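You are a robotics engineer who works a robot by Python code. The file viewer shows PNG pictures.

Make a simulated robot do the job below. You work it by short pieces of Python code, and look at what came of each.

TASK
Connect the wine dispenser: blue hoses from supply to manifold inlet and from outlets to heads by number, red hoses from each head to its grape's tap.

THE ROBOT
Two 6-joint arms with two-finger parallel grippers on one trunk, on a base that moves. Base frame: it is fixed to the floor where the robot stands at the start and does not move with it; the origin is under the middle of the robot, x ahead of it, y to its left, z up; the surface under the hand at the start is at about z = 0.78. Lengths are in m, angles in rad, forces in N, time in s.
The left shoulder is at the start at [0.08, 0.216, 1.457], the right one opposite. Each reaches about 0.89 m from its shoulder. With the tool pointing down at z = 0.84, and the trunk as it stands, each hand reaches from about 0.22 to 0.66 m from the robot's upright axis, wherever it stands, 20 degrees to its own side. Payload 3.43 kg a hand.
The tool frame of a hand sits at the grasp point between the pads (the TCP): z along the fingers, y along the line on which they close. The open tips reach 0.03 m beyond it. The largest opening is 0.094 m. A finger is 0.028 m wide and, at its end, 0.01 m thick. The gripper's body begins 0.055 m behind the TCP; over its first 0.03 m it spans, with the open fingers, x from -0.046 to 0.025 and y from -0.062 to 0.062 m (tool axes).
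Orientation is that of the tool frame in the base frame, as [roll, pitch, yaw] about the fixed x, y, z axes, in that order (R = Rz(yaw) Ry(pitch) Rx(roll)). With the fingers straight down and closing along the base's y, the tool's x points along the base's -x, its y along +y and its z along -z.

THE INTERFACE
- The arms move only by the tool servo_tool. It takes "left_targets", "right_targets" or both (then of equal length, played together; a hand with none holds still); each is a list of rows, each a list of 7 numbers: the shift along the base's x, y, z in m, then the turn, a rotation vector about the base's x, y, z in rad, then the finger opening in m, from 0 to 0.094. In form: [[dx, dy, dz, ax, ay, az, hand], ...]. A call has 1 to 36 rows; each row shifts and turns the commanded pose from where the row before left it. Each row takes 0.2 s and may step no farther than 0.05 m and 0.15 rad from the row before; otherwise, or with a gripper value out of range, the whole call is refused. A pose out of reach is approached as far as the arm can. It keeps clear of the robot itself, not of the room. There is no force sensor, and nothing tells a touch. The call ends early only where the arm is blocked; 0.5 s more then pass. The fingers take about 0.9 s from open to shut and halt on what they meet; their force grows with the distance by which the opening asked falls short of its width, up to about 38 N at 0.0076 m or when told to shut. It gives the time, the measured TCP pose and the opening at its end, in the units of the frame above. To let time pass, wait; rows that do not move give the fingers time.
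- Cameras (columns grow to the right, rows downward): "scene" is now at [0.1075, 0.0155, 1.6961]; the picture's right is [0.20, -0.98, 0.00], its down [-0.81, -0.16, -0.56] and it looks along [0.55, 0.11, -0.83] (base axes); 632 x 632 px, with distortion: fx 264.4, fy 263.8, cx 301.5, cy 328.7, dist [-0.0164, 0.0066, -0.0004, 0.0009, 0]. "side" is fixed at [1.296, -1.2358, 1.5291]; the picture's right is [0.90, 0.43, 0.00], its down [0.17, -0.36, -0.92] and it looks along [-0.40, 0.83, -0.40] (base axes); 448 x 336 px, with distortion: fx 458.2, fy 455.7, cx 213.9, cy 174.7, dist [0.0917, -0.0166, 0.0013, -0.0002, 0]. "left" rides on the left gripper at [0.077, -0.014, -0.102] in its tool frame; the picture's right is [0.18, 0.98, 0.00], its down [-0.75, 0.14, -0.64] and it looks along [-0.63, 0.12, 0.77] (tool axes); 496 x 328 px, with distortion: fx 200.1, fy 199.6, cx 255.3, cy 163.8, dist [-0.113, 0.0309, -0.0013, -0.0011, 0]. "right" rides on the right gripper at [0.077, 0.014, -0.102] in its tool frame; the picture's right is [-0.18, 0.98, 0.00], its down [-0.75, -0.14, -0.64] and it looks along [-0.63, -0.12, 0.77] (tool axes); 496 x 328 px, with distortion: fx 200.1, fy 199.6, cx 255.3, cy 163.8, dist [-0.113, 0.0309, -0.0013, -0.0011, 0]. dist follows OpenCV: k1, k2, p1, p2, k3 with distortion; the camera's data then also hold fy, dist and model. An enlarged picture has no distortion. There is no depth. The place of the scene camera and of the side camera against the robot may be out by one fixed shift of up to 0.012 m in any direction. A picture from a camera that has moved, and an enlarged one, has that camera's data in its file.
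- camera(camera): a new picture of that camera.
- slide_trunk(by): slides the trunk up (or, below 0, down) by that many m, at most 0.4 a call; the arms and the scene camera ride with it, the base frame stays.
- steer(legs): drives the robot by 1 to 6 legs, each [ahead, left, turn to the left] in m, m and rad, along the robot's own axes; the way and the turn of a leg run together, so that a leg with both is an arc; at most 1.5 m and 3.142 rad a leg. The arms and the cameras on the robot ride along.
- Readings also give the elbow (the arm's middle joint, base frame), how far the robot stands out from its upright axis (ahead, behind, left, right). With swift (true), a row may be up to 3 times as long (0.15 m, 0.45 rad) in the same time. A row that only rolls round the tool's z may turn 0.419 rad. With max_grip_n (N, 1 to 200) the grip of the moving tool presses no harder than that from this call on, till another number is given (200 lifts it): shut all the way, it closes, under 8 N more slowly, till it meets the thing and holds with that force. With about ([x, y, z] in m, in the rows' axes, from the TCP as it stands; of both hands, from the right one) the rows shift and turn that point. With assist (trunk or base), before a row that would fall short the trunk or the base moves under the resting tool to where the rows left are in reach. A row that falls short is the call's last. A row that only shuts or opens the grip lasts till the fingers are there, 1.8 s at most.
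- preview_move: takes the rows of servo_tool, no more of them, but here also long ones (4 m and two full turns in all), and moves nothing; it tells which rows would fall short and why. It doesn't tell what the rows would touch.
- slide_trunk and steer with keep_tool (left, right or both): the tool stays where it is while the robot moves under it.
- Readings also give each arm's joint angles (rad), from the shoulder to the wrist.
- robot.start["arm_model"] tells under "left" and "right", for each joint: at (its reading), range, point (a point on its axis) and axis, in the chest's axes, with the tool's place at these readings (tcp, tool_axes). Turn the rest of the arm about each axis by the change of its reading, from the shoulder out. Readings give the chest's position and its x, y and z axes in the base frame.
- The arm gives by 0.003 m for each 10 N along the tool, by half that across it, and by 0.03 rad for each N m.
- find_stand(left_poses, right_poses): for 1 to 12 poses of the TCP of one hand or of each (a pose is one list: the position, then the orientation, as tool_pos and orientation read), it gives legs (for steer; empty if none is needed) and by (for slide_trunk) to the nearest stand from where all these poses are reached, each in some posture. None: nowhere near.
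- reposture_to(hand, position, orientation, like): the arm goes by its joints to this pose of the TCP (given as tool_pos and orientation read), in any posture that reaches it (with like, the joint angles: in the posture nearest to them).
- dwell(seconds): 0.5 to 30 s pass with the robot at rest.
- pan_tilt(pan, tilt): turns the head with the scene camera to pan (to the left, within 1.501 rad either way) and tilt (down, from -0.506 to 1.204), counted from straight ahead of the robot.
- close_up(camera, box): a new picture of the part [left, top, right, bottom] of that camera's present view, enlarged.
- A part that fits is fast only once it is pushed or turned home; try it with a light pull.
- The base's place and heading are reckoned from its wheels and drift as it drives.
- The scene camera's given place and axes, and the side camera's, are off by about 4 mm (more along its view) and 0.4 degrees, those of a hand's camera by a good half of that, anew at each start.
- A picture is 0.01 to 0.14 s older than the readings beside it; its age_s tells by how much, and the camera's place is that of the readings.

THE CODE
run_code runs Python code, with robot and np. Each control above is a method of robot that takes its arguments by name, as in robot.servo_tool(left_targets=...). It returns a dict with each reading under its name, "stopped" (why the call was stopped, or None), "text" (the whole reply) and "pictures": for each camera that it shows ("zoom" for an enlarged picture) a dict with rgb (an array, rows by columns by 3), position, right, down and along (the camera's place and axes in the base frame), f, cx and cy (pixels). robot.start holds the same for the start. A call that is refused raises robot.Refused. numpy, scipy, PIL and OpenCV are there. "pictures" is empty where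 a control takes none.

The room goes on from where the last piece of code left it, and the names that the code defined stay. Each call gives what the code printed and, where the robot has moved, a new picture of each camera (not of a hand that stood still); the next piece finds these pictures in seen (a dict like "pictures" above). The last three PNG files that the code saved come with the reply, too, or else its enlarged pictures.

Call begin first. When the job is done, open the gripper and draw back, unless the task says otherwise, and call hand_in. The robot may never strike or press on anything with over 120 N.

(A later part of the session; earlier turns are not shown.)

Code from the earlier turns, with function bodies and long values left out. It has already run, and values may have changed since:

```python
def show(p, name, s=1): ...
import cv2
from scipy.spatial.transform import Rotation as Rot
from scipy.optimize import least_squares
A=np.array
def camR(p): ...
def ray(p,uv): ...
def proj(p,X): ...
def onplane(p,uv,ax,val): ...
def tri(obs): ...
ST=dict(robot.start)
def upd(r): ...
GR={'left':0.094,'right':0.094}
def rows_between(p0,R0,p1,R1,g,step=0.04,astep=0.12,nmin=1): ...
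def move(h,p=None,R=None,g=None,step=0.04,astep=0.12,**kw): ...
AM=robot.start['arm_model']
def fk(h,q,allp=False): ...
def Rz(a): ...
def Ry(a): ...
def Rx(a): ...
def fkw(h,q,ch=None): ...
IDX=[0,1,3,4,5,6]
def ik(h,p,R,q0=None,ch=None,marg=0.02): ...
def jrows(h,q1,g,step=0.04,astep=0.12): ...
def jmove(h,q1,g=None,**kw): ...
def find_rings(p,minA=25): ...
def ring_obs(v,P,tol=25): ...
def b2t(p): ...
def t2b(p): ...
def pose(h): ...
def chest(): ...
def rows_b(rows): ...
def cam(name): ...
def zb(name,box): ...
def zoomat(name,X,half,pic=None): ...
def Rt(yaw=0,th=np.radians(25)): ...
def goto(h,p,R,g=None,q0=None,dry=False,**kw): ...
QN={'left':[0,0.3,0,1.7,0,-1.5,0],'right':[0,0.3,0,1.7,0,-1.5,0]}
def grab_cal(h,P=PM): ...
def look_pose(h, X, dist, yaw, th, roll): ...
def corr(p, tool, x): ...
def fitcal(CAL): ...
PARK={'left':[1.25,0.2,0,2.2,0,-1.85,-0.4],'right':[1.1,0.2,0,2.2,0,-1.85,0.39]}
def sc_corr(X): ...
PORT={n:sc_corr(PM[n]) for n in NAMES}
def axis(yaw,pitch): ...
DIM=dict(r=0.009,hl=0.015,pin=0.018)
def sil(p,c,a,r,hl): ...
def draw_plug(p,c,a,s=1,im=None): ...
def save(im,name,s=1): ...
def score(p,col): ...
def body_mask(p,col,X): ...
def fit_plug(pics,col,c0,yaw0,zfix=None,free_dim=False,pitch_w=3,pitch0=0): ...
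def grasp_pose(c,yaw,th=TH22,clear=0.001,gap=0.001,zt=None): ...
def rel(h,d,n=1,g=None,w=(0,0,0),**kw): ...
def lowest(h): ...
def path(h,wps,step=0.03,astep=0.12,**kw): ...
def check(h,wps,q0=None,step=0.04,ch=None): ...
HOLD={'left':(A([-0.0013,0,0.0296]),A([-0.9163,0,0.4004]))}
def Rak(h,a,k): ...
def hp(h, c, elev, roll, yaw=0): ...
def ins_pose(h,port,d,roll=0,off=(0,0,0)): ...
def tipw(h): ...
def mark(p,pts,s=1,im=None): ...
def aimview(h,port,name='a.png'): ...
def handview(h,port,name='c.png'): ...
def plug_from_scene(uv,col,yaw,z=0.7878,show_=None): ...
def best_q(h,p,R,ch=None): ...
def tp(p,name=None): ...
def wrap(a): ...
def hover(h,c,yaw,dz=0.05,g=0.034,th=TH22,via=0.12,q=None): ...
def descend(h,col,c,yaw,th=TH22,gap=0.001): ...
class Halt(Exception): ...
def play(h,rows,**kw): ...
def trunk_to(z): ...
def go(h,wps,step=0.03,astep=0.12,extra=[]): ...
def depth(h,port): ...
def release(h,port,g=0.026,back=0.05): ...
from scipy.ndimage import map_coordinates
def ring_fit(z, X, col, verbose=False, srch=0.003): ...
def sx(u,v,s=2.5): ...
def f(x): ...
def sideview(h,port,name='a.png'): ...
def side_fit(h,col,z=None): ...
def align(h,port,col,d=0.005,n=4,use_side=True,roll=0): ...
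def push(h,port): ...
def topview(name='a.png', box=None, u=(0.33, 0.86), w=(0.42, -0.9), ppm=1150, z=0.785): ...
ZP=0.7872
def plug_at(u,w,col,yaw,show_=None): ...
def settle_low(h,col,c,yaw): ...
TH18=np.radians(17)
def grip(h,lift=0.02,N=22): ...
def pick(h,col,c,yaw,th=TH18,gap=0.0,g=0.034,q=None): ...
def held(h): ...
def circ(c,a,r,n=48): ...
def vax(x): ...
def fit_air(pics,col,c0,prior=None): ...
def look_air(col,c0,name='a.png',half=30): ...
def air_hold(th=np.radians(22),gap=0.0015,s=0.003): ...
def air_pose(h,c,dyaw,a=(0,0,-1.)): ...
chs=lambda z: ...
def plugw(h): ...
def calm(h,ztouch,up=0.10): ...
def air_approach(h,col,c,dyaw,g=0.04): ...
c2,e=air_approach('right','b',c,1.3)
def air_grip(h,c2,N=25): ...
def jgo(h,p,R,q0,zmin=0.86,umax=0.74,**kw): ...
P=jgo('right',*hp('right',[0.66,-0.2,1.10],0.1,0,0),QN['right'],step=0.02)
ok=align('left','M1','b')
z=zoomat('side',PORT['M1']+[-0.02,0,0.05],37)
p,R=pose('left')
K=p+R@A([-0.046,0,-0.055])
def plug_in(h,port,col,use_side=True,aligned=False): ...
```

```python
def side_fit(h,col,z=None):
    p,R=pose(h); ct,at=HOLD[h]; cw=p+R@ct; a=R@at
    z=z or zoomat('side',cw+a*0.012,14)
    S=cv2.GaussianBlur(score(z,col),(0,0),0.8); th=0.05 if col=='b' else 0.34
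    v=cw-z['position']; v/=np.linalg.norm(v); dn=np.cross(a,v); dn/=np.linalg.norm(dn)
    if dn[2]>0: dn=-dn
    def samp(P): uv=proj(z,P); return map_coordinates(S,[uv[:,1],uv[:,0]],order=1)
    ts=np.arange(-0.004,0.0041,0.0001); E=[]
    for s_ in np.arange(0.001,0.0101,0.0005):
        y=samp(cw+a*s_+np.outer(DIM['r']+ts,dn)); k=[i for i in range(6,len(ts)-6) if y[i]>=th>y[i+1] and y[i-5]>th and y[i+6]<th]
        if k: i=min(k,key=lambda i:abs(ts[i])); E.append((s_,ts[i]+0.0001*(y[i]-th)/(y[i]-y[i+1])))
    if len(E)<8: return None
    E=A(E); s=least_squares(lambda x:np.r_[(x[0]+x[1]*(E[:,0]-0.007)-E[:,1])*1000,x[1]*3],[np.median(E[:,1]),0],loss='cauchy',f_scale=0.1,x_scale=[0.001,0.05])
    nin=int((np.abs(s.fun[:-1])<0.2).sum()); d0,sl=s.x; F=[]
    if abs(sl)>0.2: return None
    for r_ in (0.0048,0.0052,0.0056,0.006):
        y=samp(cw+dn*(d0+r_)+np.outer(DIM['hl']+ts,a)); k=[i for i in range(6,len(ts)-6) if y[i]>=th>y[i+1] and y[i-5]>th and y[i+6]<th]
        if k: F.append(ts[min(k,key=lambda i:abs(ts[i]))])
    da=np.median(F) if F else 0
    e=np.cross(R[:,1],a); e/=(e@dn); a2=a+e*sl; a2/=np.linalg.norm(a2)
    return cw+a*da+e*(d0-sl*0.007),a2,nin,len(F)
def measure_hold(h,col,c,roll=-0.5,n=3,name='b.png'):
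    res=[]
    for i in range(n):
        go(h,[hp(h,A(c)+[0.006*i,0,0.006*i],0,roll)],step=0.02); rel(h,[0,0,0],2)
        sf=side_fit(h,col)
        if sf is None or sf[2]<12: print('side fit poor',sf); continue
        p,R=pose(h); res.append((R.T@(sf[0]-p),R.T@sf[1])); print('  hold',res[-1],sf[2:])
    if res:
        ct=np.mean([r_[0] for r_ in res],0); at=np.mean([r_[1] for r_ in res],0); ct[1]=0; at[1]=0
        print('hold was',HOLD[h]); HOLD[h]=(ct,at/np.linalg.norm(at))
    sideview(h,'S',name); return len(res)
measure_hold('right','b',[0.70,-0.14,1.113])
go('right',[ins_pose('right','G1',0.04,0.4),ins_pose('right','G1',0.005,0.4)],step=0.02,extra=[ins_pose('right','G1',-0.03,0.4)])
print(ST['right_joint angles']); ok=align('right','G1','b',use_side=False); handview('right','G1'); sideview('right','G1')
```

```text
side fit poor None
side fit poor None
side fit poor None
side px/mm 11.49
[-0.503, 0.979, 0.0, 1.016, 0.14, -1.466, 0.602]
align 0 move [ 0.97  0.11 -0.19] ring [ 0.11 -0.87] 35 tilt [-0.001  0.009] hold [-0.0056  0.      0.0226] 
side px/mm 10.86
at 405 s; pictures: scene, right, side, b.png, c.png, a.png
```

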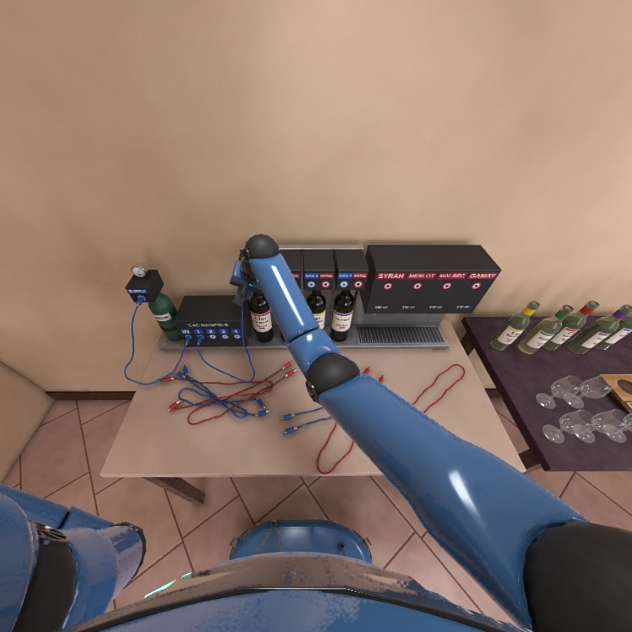

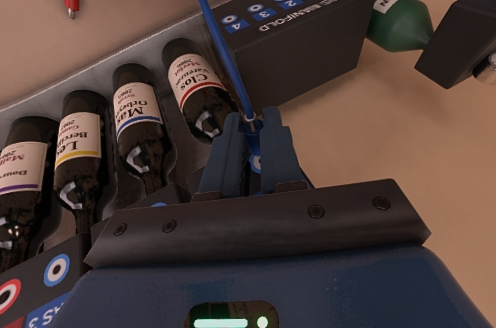

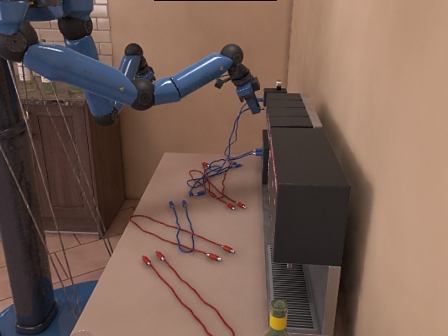

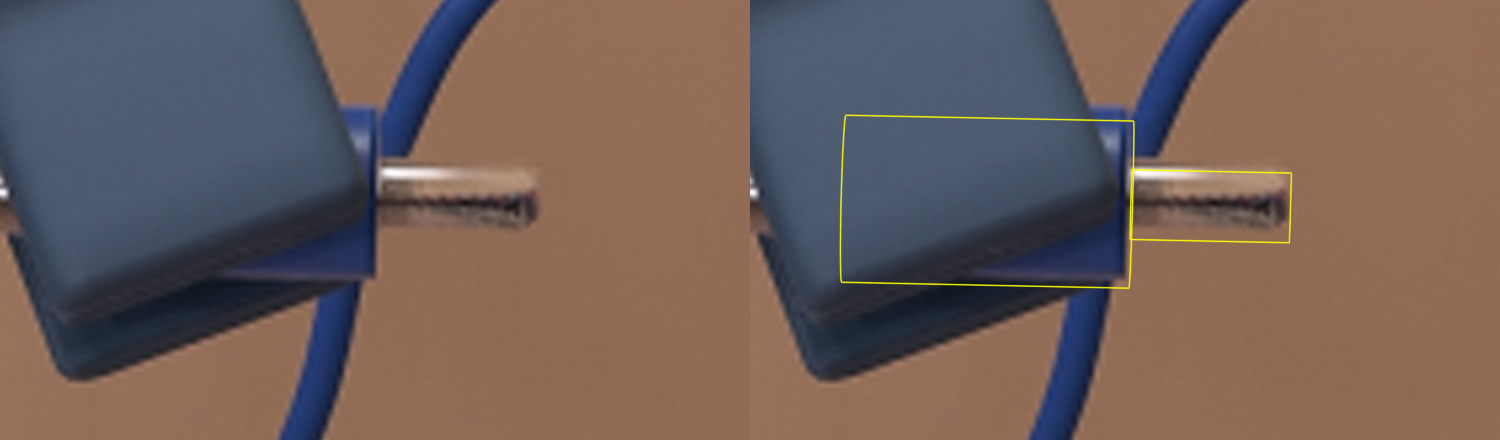

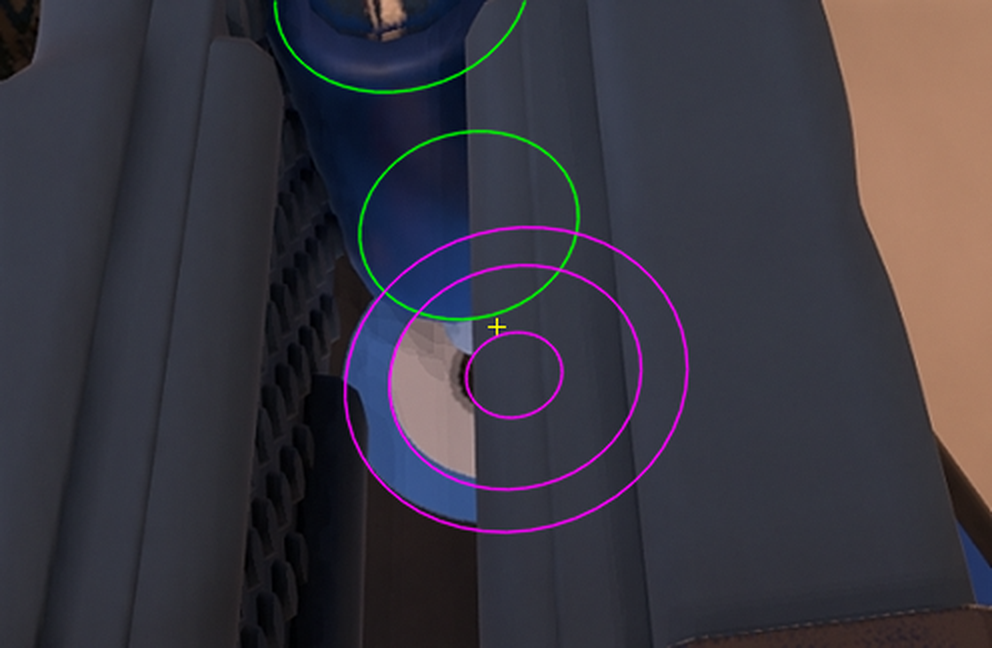

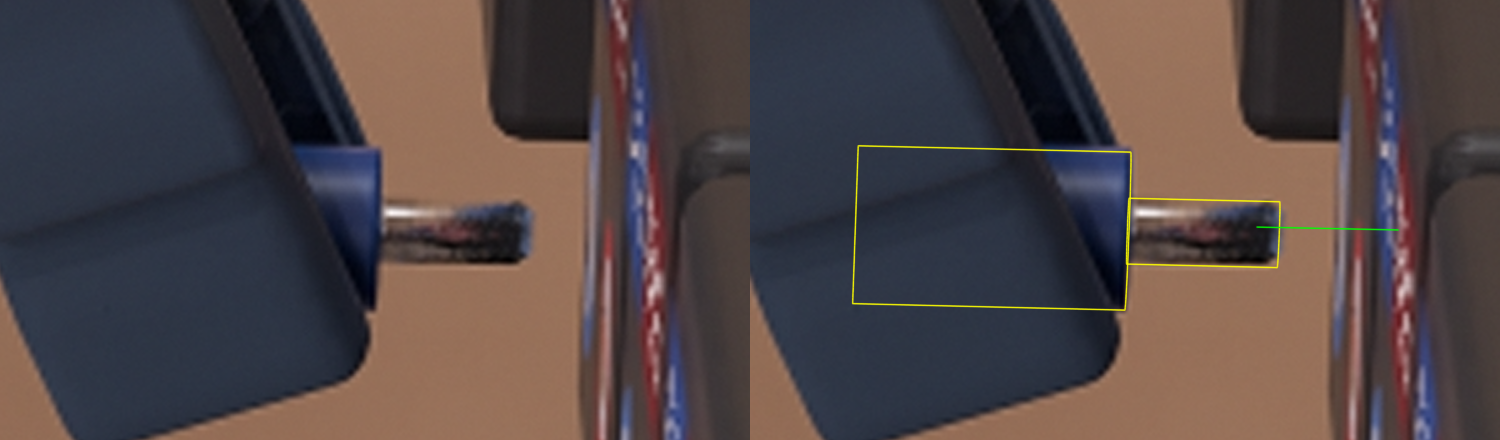

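```python
def seat_view(port,half=18):
    zs=zoomat('side',PORT[port]-[0.015,0,0],half); im=zs['rgb'].copy()
    for du in(-0.027,):
        for sg in(-1,1):
            P=[PORT[port]+[du,0,sg*0.008],PORT[port]+[du,0,sg*0.012]]
            cv2.polylines(im,[(proj(zs,P)*16).astype(np.int32)],False,(0,255,0),1,cv2.LINE_AA,4)
    return im
def release(h,port,g=0.026,back=0.05,N=5):
    a=seat_view(port)
    rel(h,[0,0,0],3,max_grip_n=N)
    rel(h,[-0.005,0,0],3); d=depth(h,port); print('light pull',d.round(1),ST[h+'_gripper_width']); b=seat_view(port)
    rel(h,[0,0,0],g=g); rel(h,[0,0,0],1,max_grip_n=200)
    p,R=pose(h); rel(h,-R[:,2]*back,3)
    save(np.hstack([a,b,seat_view(port)]),'a.png',1.15)
if plug_in('right','G1','b',use_side=False,aligned=True):
    release('right','G1')
    go('right',[([0.64,-0.2,1.2],Rt(0,0.7))])
    trunk_to(1.45)
    jmove('right',PARK['right'])
    TV=topview('b.png')
```

```text
6.0: [4.4 0.9 0.2] | 15.0: [10.8  0.3 -0.7] | 18.0: [14.5  0.4 -0.4] | 21.5: [14.6  0.5 -0.4] | rest: [14.5  0.3 -0.3]
light pull [14.5  0.2 -0.3] 0.0142
plan: u=0.86-y/1150, w=0.42-x/1150
at 421 s; pictures: scene, right, left, side, a.png, b.png
```

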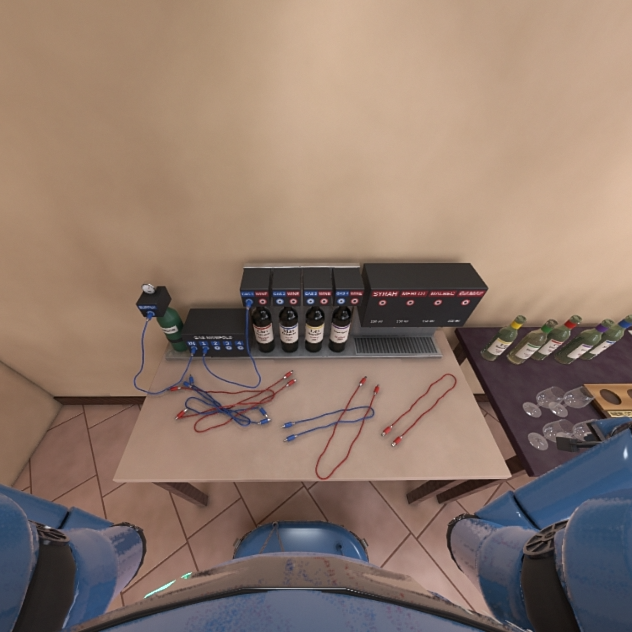

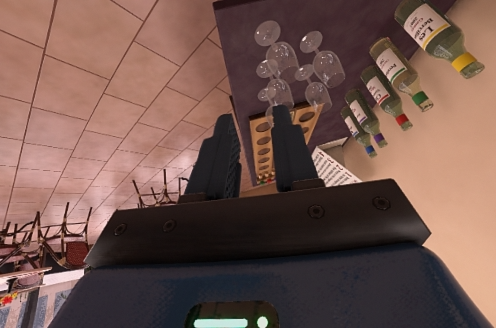

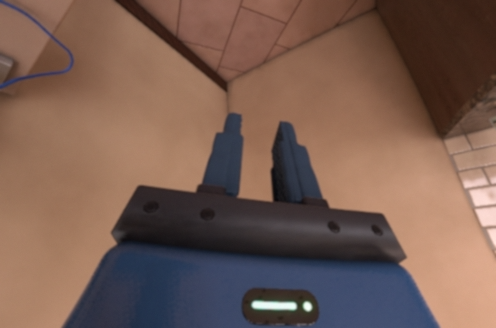

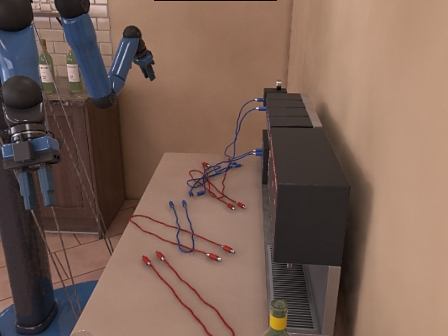

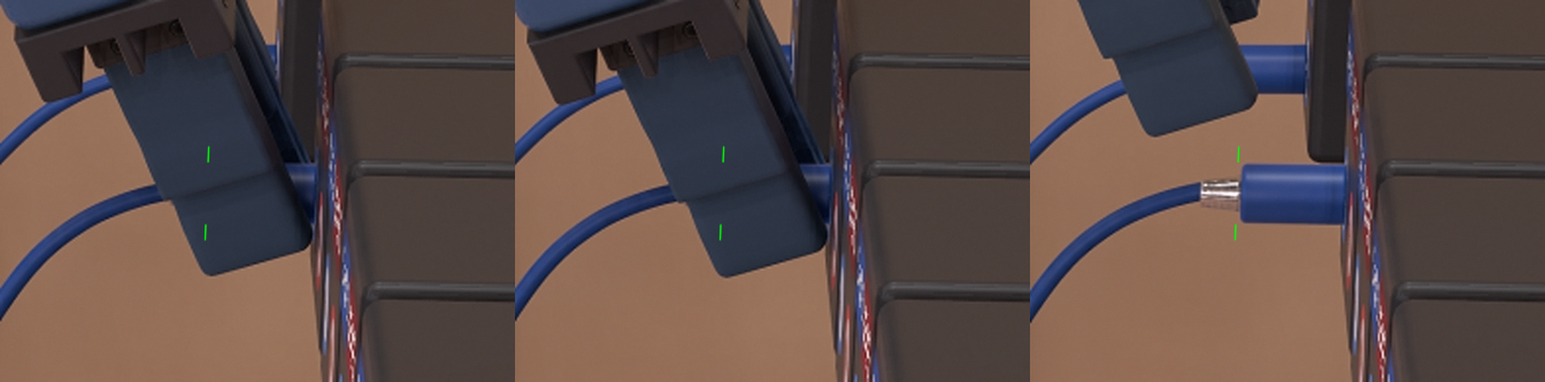

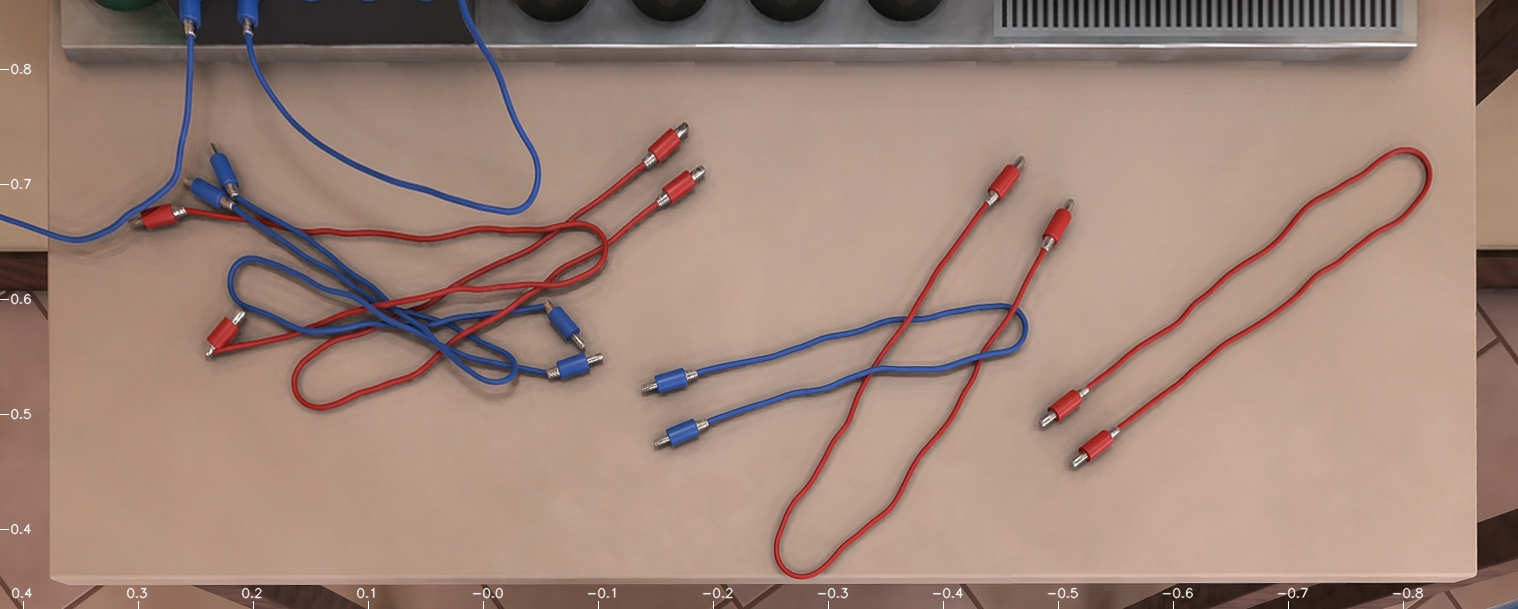

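```python
topview('b.png',u=(0.46,0.78),w=(0.33,-0.2),ppm=2700)
show(zb('side',[175,150,255,210]),'a.png',2.5)
```

```text
plan: u=0.78-y/2700, w=0.33-x/2700
at 421 s; pictures: b.png, a.png
```

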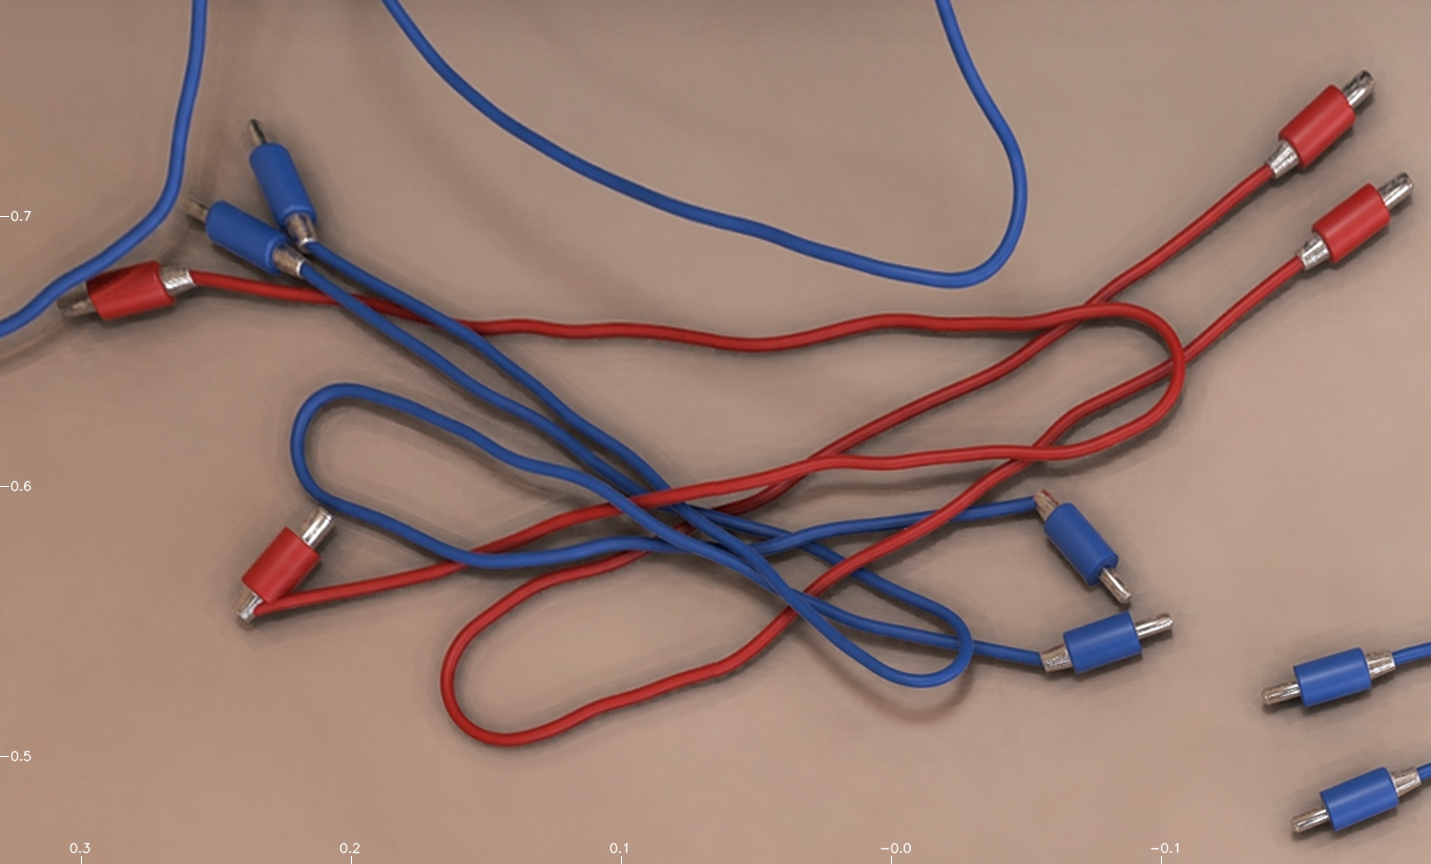

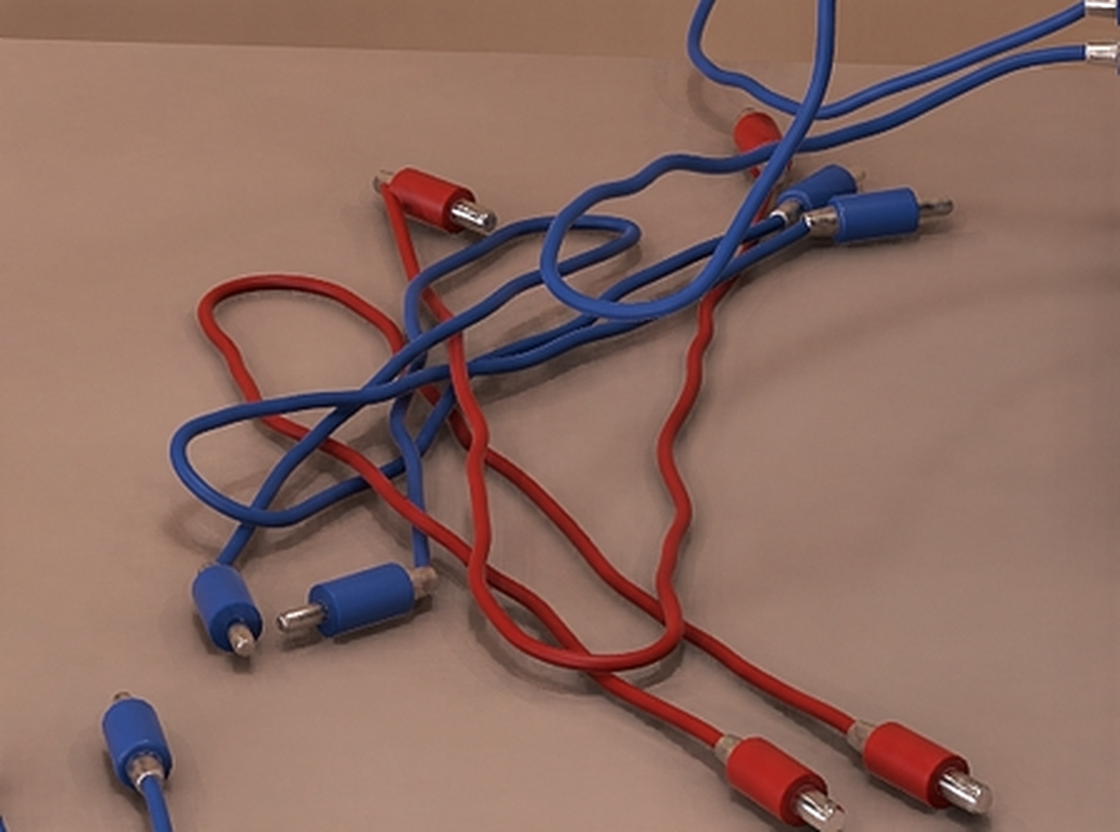

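```python
c,yaw=plug_at(0.543,-0.077,'b',-1.27)
trunk_to(1.42)
if not hover('left',c,yaw,th=TH18,g=0.034): raise Halt('hover')
z=zoomat('left',c,60); x,e=fit_plug([z],'b',c,yaw,ZP,pitch_w=10); print(x,e); a=draw_plug(z,x[:3],axis(x[3],x[4]))
if e<0.4 and np.linalg.norm(x[:2]-c[:2])<0.005: c,yaw=x[:3],x[3]
p,R=grasp_pose(c,yaw,TH18,gap=0.0); ax_=axis(yaw,0)
rel('left',[0,0,0],g=0.023)
move('left',p-ax_*0.013+[0,0,0.022],R); move('left',p-ax_*0.013+[0,0,0.002],R,step=0.006)
b=zoomat('left',c,60)['rgb']
move('left',p+ax_*0.002+[0,0,0.001],R,step=0.004); rel('left',[0,0,0],g=0.032); move('left',p,R)
z=zoomat('left',c,60); x,e=fit_plug([z],'b',c,yaw,ZP,pitch_w=10); print(x,e,lowest('left'))
save(np.hstack([a,b,draw_plug(z,x[:3],axis(x[3],x[4]))]),'a.png')
```

```text
scene fit [ 0.5412 -0.0787  0.7878 -1.2513  0.0033] 0.2
[ 0.5425 -0.0788  0.7872 -1.2499 -0.0018  0.0072  0.012 ] 0.06620225599185442
[ 0.5421 -0.0786  0.7872 -1.252  -0.0171  0.0072  0.012 ] 0.07393768884929248 0.7828071842955915
at 433 s; pictures: scene, right, left, side, a.png
```

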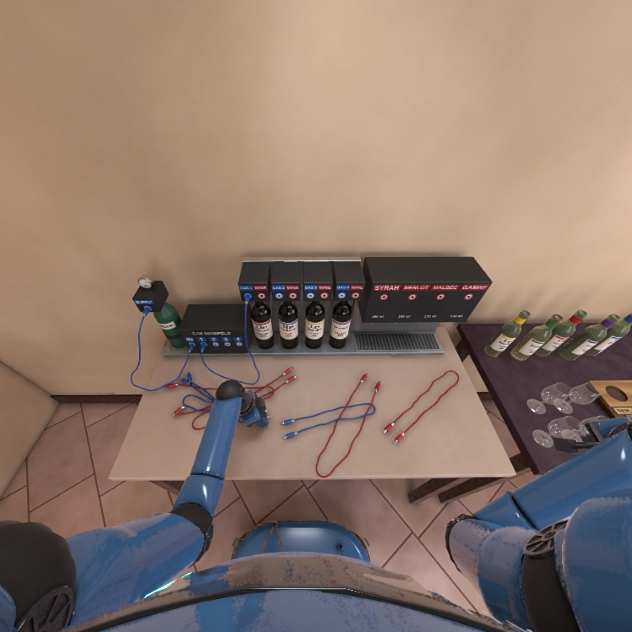

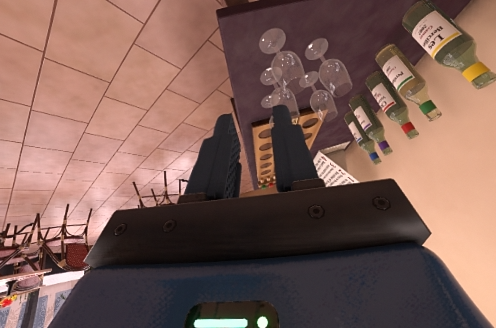

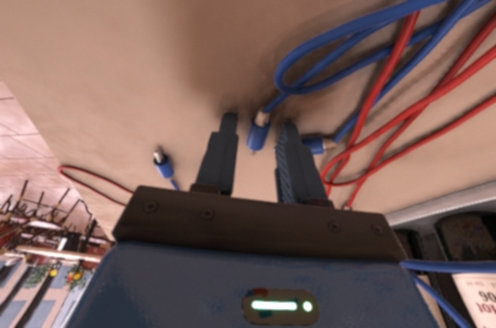

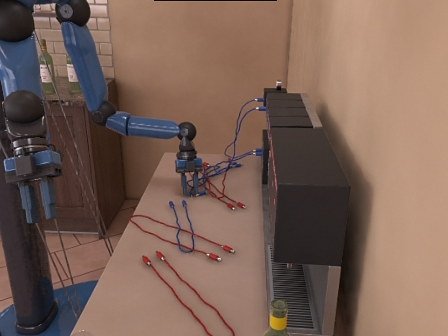

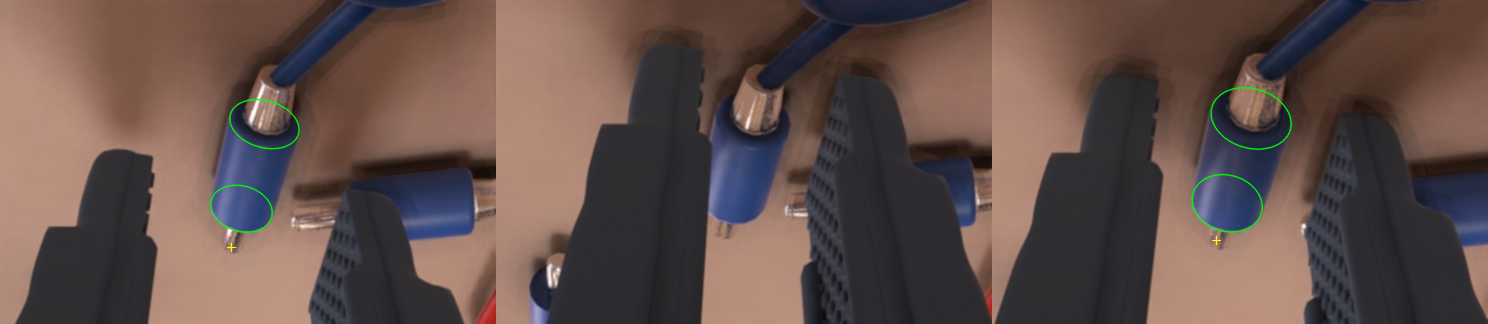

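```python
settle_low('left','b',x[:3],x[3]); grip('left')
wps=[hp('left',[0.54,-0.06,0.90],0.1,0,-1.25),hp('left',[0.53,-0.03,1.05],0.5,0,-1.2),hp('left',[0.52,0.0,1.22],0.8,0,-1.2)]
print(go('left',wps,step=0.012,astep=0.1)); held('left')
show(zb('side',[130,60,300,220]),'a.png',2)
```

```text
in tool [ 0.0006 -0.      0.0291] [-0.9538  0.0046  0.3004] lowest 0.7823
width 0.0136 0.0136
unreachable [0.5178 0.0031 1.1358] 0.007199185107524722 [ 0.43  0.13  0.    2.17  1.09 -1.99 -0.97]
Traceback (most recent call last):
  File "code65", line 4, in <module>
    print(go('left',wps,step=0.012,astep=0.1)); held('left')
          ~~^^^^^^^^^^^^^^^^^^^^^^^^^^^^^^^^^
  File "code42", line 20, in go
    if not ok: raise Halt('path not reachable')
               ^^^^^^^^^^^^^^^^^^^^^^^^^^^^^^^^
Halt: path not reachable
at 438 s; pictures: scene, left, side, b.png
```

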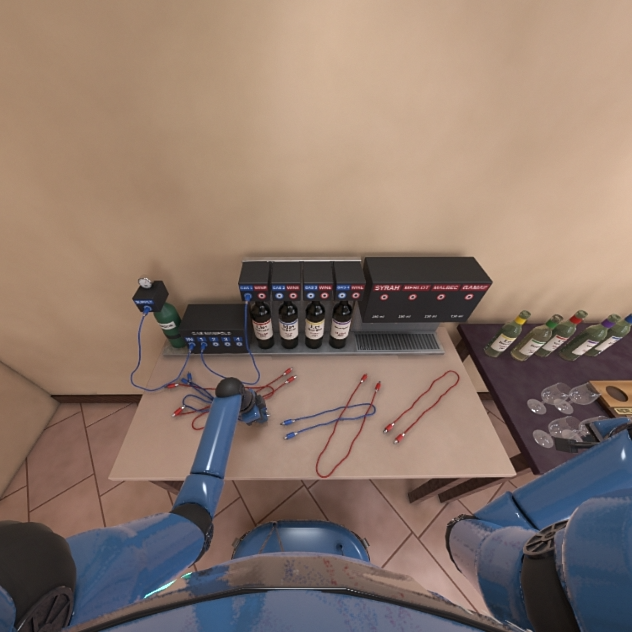

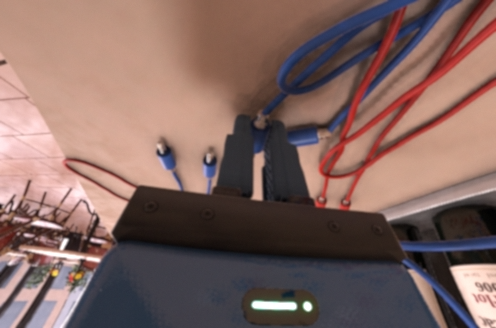

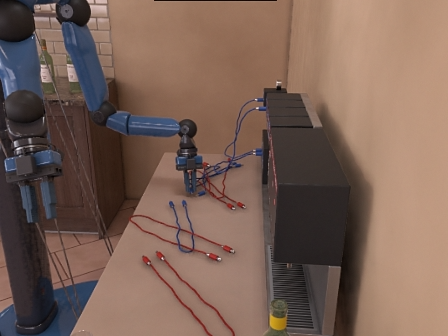

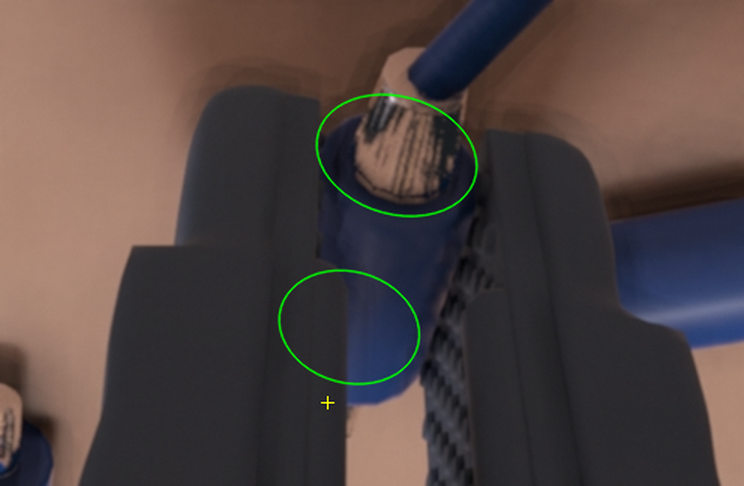

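```python
def free_ik(h,c,q0,elev_pref,yaw_pref,ch=None,marg=0.12,wq=0.02):
    # put the held plug's centre at c; tilt and yaw are preferences only, roll stays small
    rg=A(AM[h]['range'])[IDX]; lo=rg[:,0]+marg; hi=rg[:,1]-marg; lo[2]=0.4
    Rp=hp(h,c,elev_pref,0,yaw_pref)[1]
    def f(x):
        q=np.zeros(7);q[IDX]=x; p,R=fkw(h,q,ch)
        return np.r_[(p+R@HOLD[h][0]-c)*30,Rot.from_matrix(R@Rp.T).as_rotvec()*0.2,(R[2,1])*0.3,(x-q0[IDX])*wq]
    s=least_squares(f,np.clip(q0[IDX],lo+1e-3,hi-1e-3),bounds=(lo,hi),max_nfev=80); q=np.zeros(7); q[IDX]=s.x
    return q,np.linalg.norm(s.fun[:3])/30
def carry(h,pts,step=0.012,astep=0.1,dry=False):
    # pts: list of (c, elev, yaw)
    q=A(ST[h+'_joint angles'],float); wps=[]; c0=plugw(h); a0=pose(h)[1]@HOLD[h][1]; e0=np.arcsin(a0[2]); y0=np.arctan2(a0[1],a0[0])
    for c,el,yw in pts:
        c=A(c,float); y0=yw+wrap(y0-yw); n=max(1,int(np.ceil(max(np.linalg.norm(c-c0)/0.06,abs(yw-y0)/0.3,abs(el-e0)/0.3))))
        for i in range(1,n+1):
            t=i/n; q,e=free_ik(h,c0+(c-c0)*t,q,e0+(el-e0)*t,y0+(yw-y0)*t)
            if e>0.01: raise Halt(f'carry unreachable {c0+(c-c0)*t} {e} {q}')
            wps.append(fkw(h,q))
        c0,e0,y0=c,el,yw
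    a=wps[-1][1]@HOLD[h][1]; print('carry end q',q.round(2),'elev',np.arcsin(a[2]).round(2),'yaw',np.arctan2(a[1],a[0]).round(2))
    if not dry: path(h,wps,step=step,astep=astep); held(h)
carry('left',[([0.54,-0.06,0.90],0.1,-1.2),([0.53,-0.03,1.05],0.6,-1.0),([0.53,0.0,1.22],0.9,-0.9)])
show(zb('side',[130,60,300,220]),'a.png',2)
trunk_to(1.49)
carry('left',[([0.53,0.02,1.42],1.1,-0.9)],step=0.01)
show(zb('side',[130,60,300,220]),'b.png',2)
```

```text
carry end q [ 0.57  0.12  0.    2.39  1.26 -1.8  -0.65] elev 0.9 yaw -0.9
carry end q [ 0.66  0.4   0.    2.43  1.5  -1.72 -0.32] elev 1.1 yaw -0.9
at 452 s; pictures: scene, right, left, side, a.png, b.png
```

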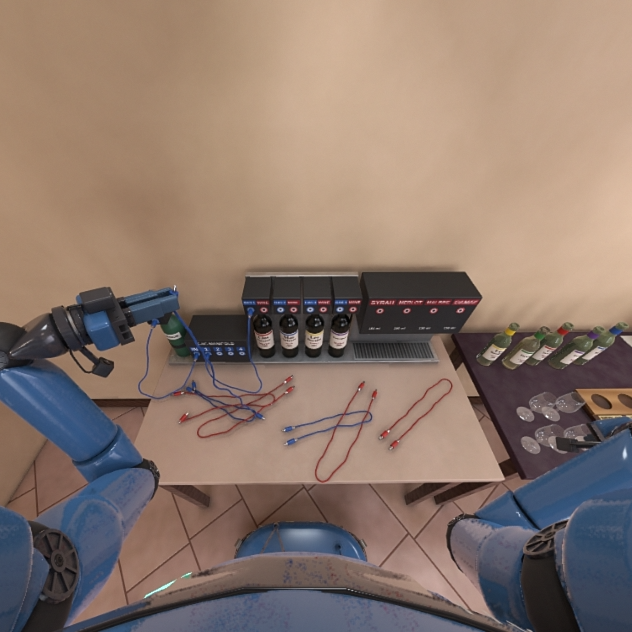

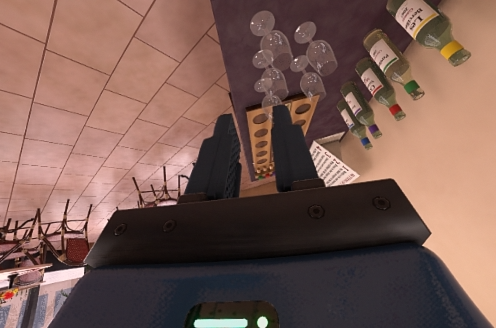

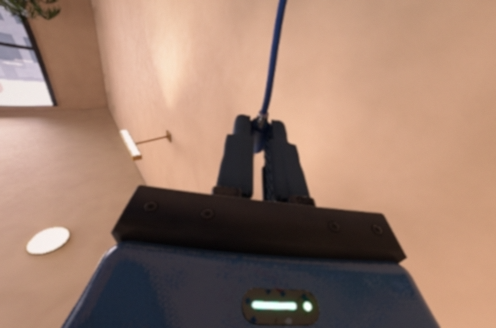

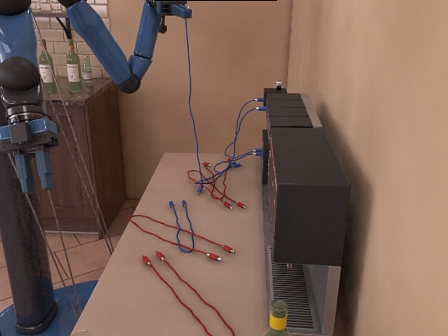

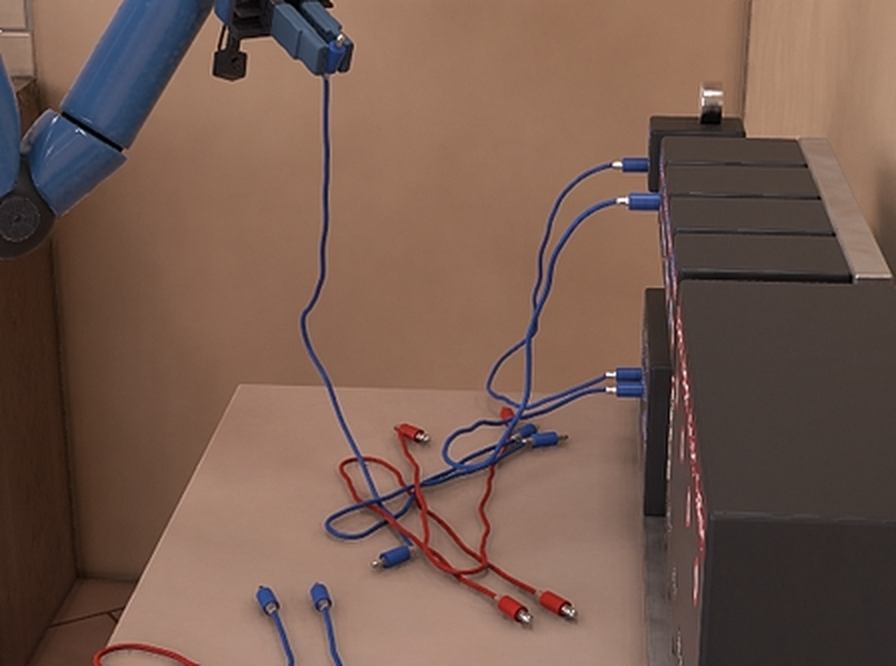

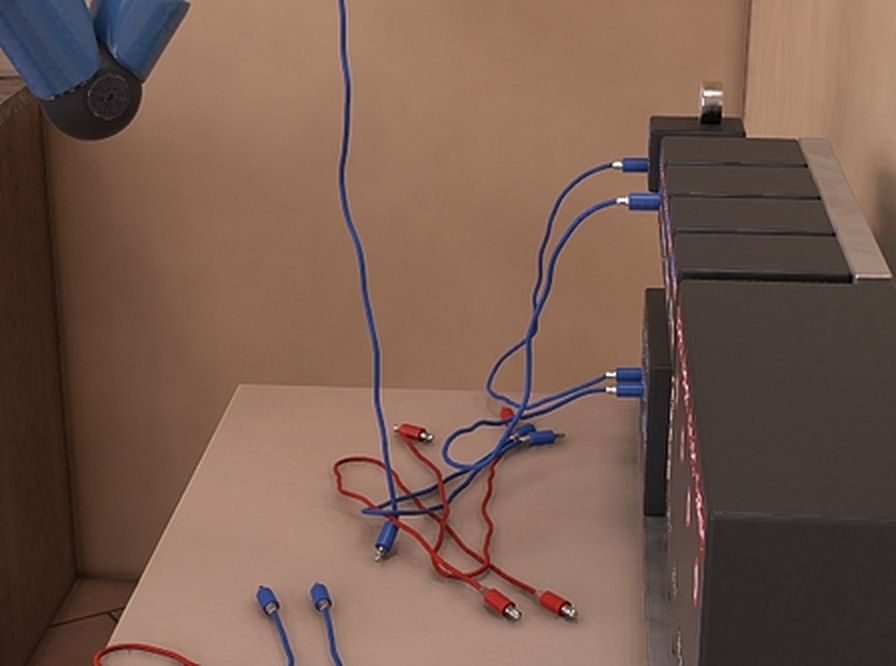

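```python
carry('left',[([0.56,-0.02,1.48],1.1,-0.9)],step=0.008)
show(zb('side',[130,60,300,220]),'a.png',2)
carry('left',[([0.57,-0.03,1.57],1.15,-0.9)],step=0.008); upd(robot.dwell(seconds=1))
show(zb('side',[130,60,300,220]),'b.png',2)
```

```text
carry end q [ 0.5   0.6   0.    2.41  1.37 -1.71 -0.13] elev 1.1 yaw -0.9
carry end q [ 0.46  0.85  0.    2.35  1.36 -1.7   0.06] elev 1.15 yaw -0.9
at 460 s; pictures: scene, left, side, a.png, b.png
```

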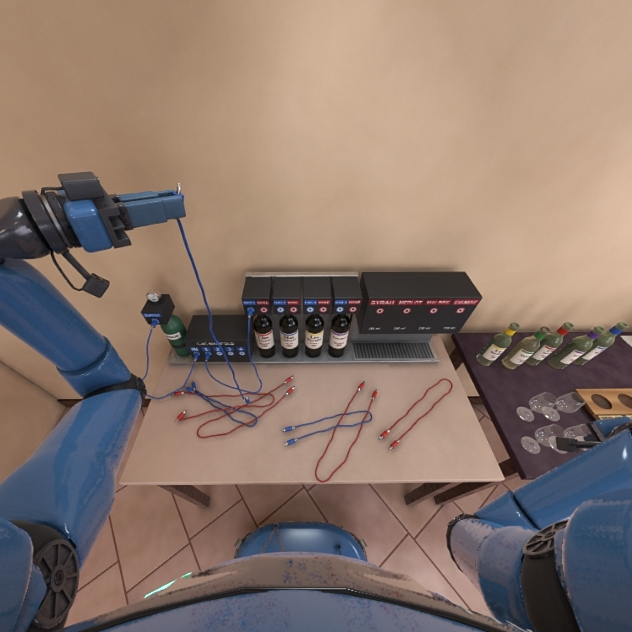

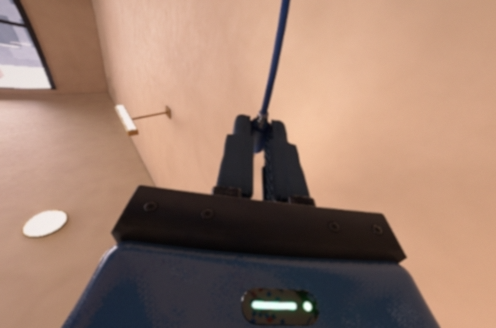

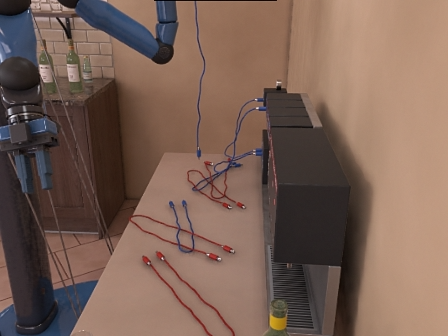

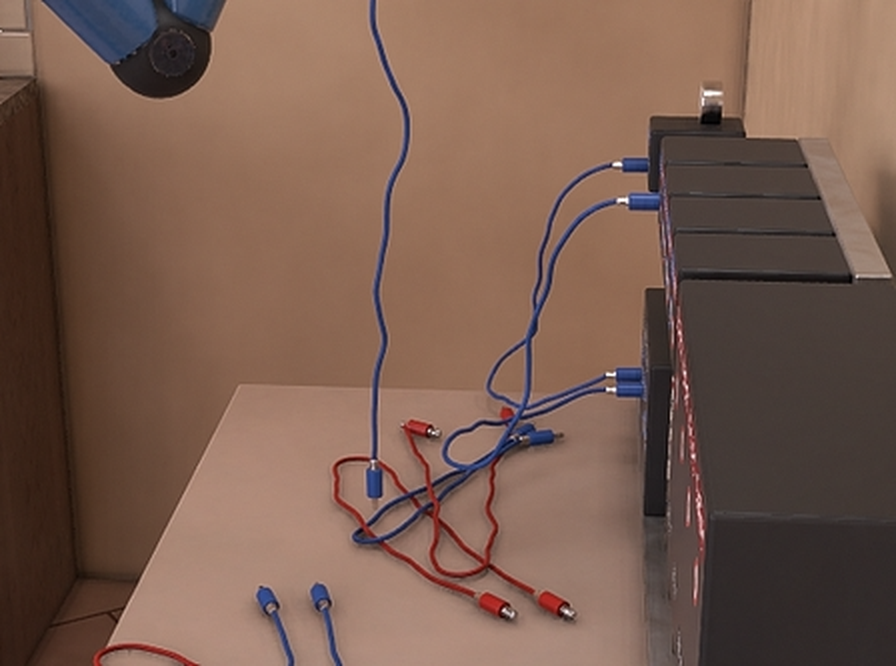

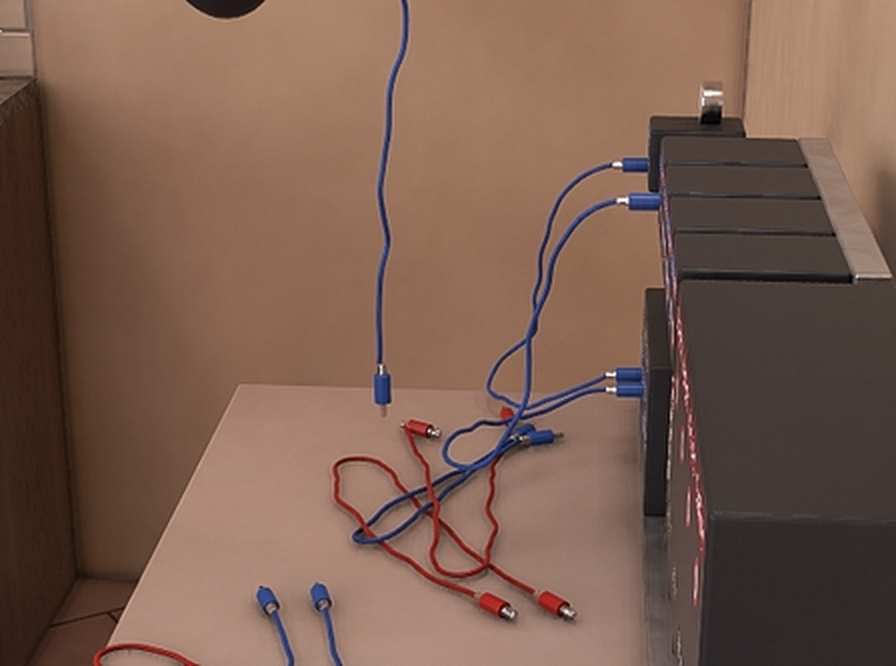

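```python
def calm(h,ztouch,up=0.10):
    z=plugw(h)[2]; rel(h,[0,0,ztouch-z],max(2,int(abs(ztouch-z)/0.012)+1)); upd(robot.dwell(seconds=2.5))
    a=zoomat('side',A([*plugw(h)[:2],0.83]),45)['rgb']
    rel(h,[0,0,0.03],10); upd(robot.dwell(seconds=1.0)); b=zoomat('side',A([*plugw(h)[:2],0.83]),45)['rgb']
    rel(h,[0,0,up-0.03],10); upd(robot.dwell(seconds=2)); save(np.hstack([a,b]),'b.png',1.1)
def wait_still(col,c0,tol=0.0012,n=6):
    c,a,e=look_air(col,c0,half=40)
    for i in range(n):
        upd(robot.dwell(seconds=0.55)); c1,a,e=look_air(col,c); d=np.linalg.norm(c1-c); c=c1
        if d<tol and e<0.5: return c
        upd(robot.dwell(seconds=4)); c,a,e=look_air(col,c)
    raise Halt('not still')
carry('left',[([0.60,-0.22,1.57],1.1,-0.6),([0.69,-0.28,1.57],1.1,-0.4)])
trunk_to(1.40)
calm('left',1.415,0.095)
c=wait_still('b',plugw('left')-[0.016,-0.005,0.636])
c2,e=air_approach('right','b',c,1.3)
```

```text
carry end q [-0.53  0.93  0.    2.08 -0.14 -1.6   0.02] elev 1.1 yaw -0.4
hanging [ 0.6764 -0.2837  0.8753] [-0.0117 -0.0019 -0.9999] 0.13
hanging [ 0.6765 -0.2836  0.8754] [-0.0141 -0.0027 -0.9999] 0.12
path z 0.959 u 0.645 w -0.828 -0.399
hand fit [ 0.6766 -0.2828  0.8756] [0.0869 0.85   0.2875] 0.13
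in tool [-0.0044  0.      0.0233] wanted [-0.0049  0.      0.0231] 0.22
at 490 s; pictures: scene, right, left, side, b.png, a.png
```

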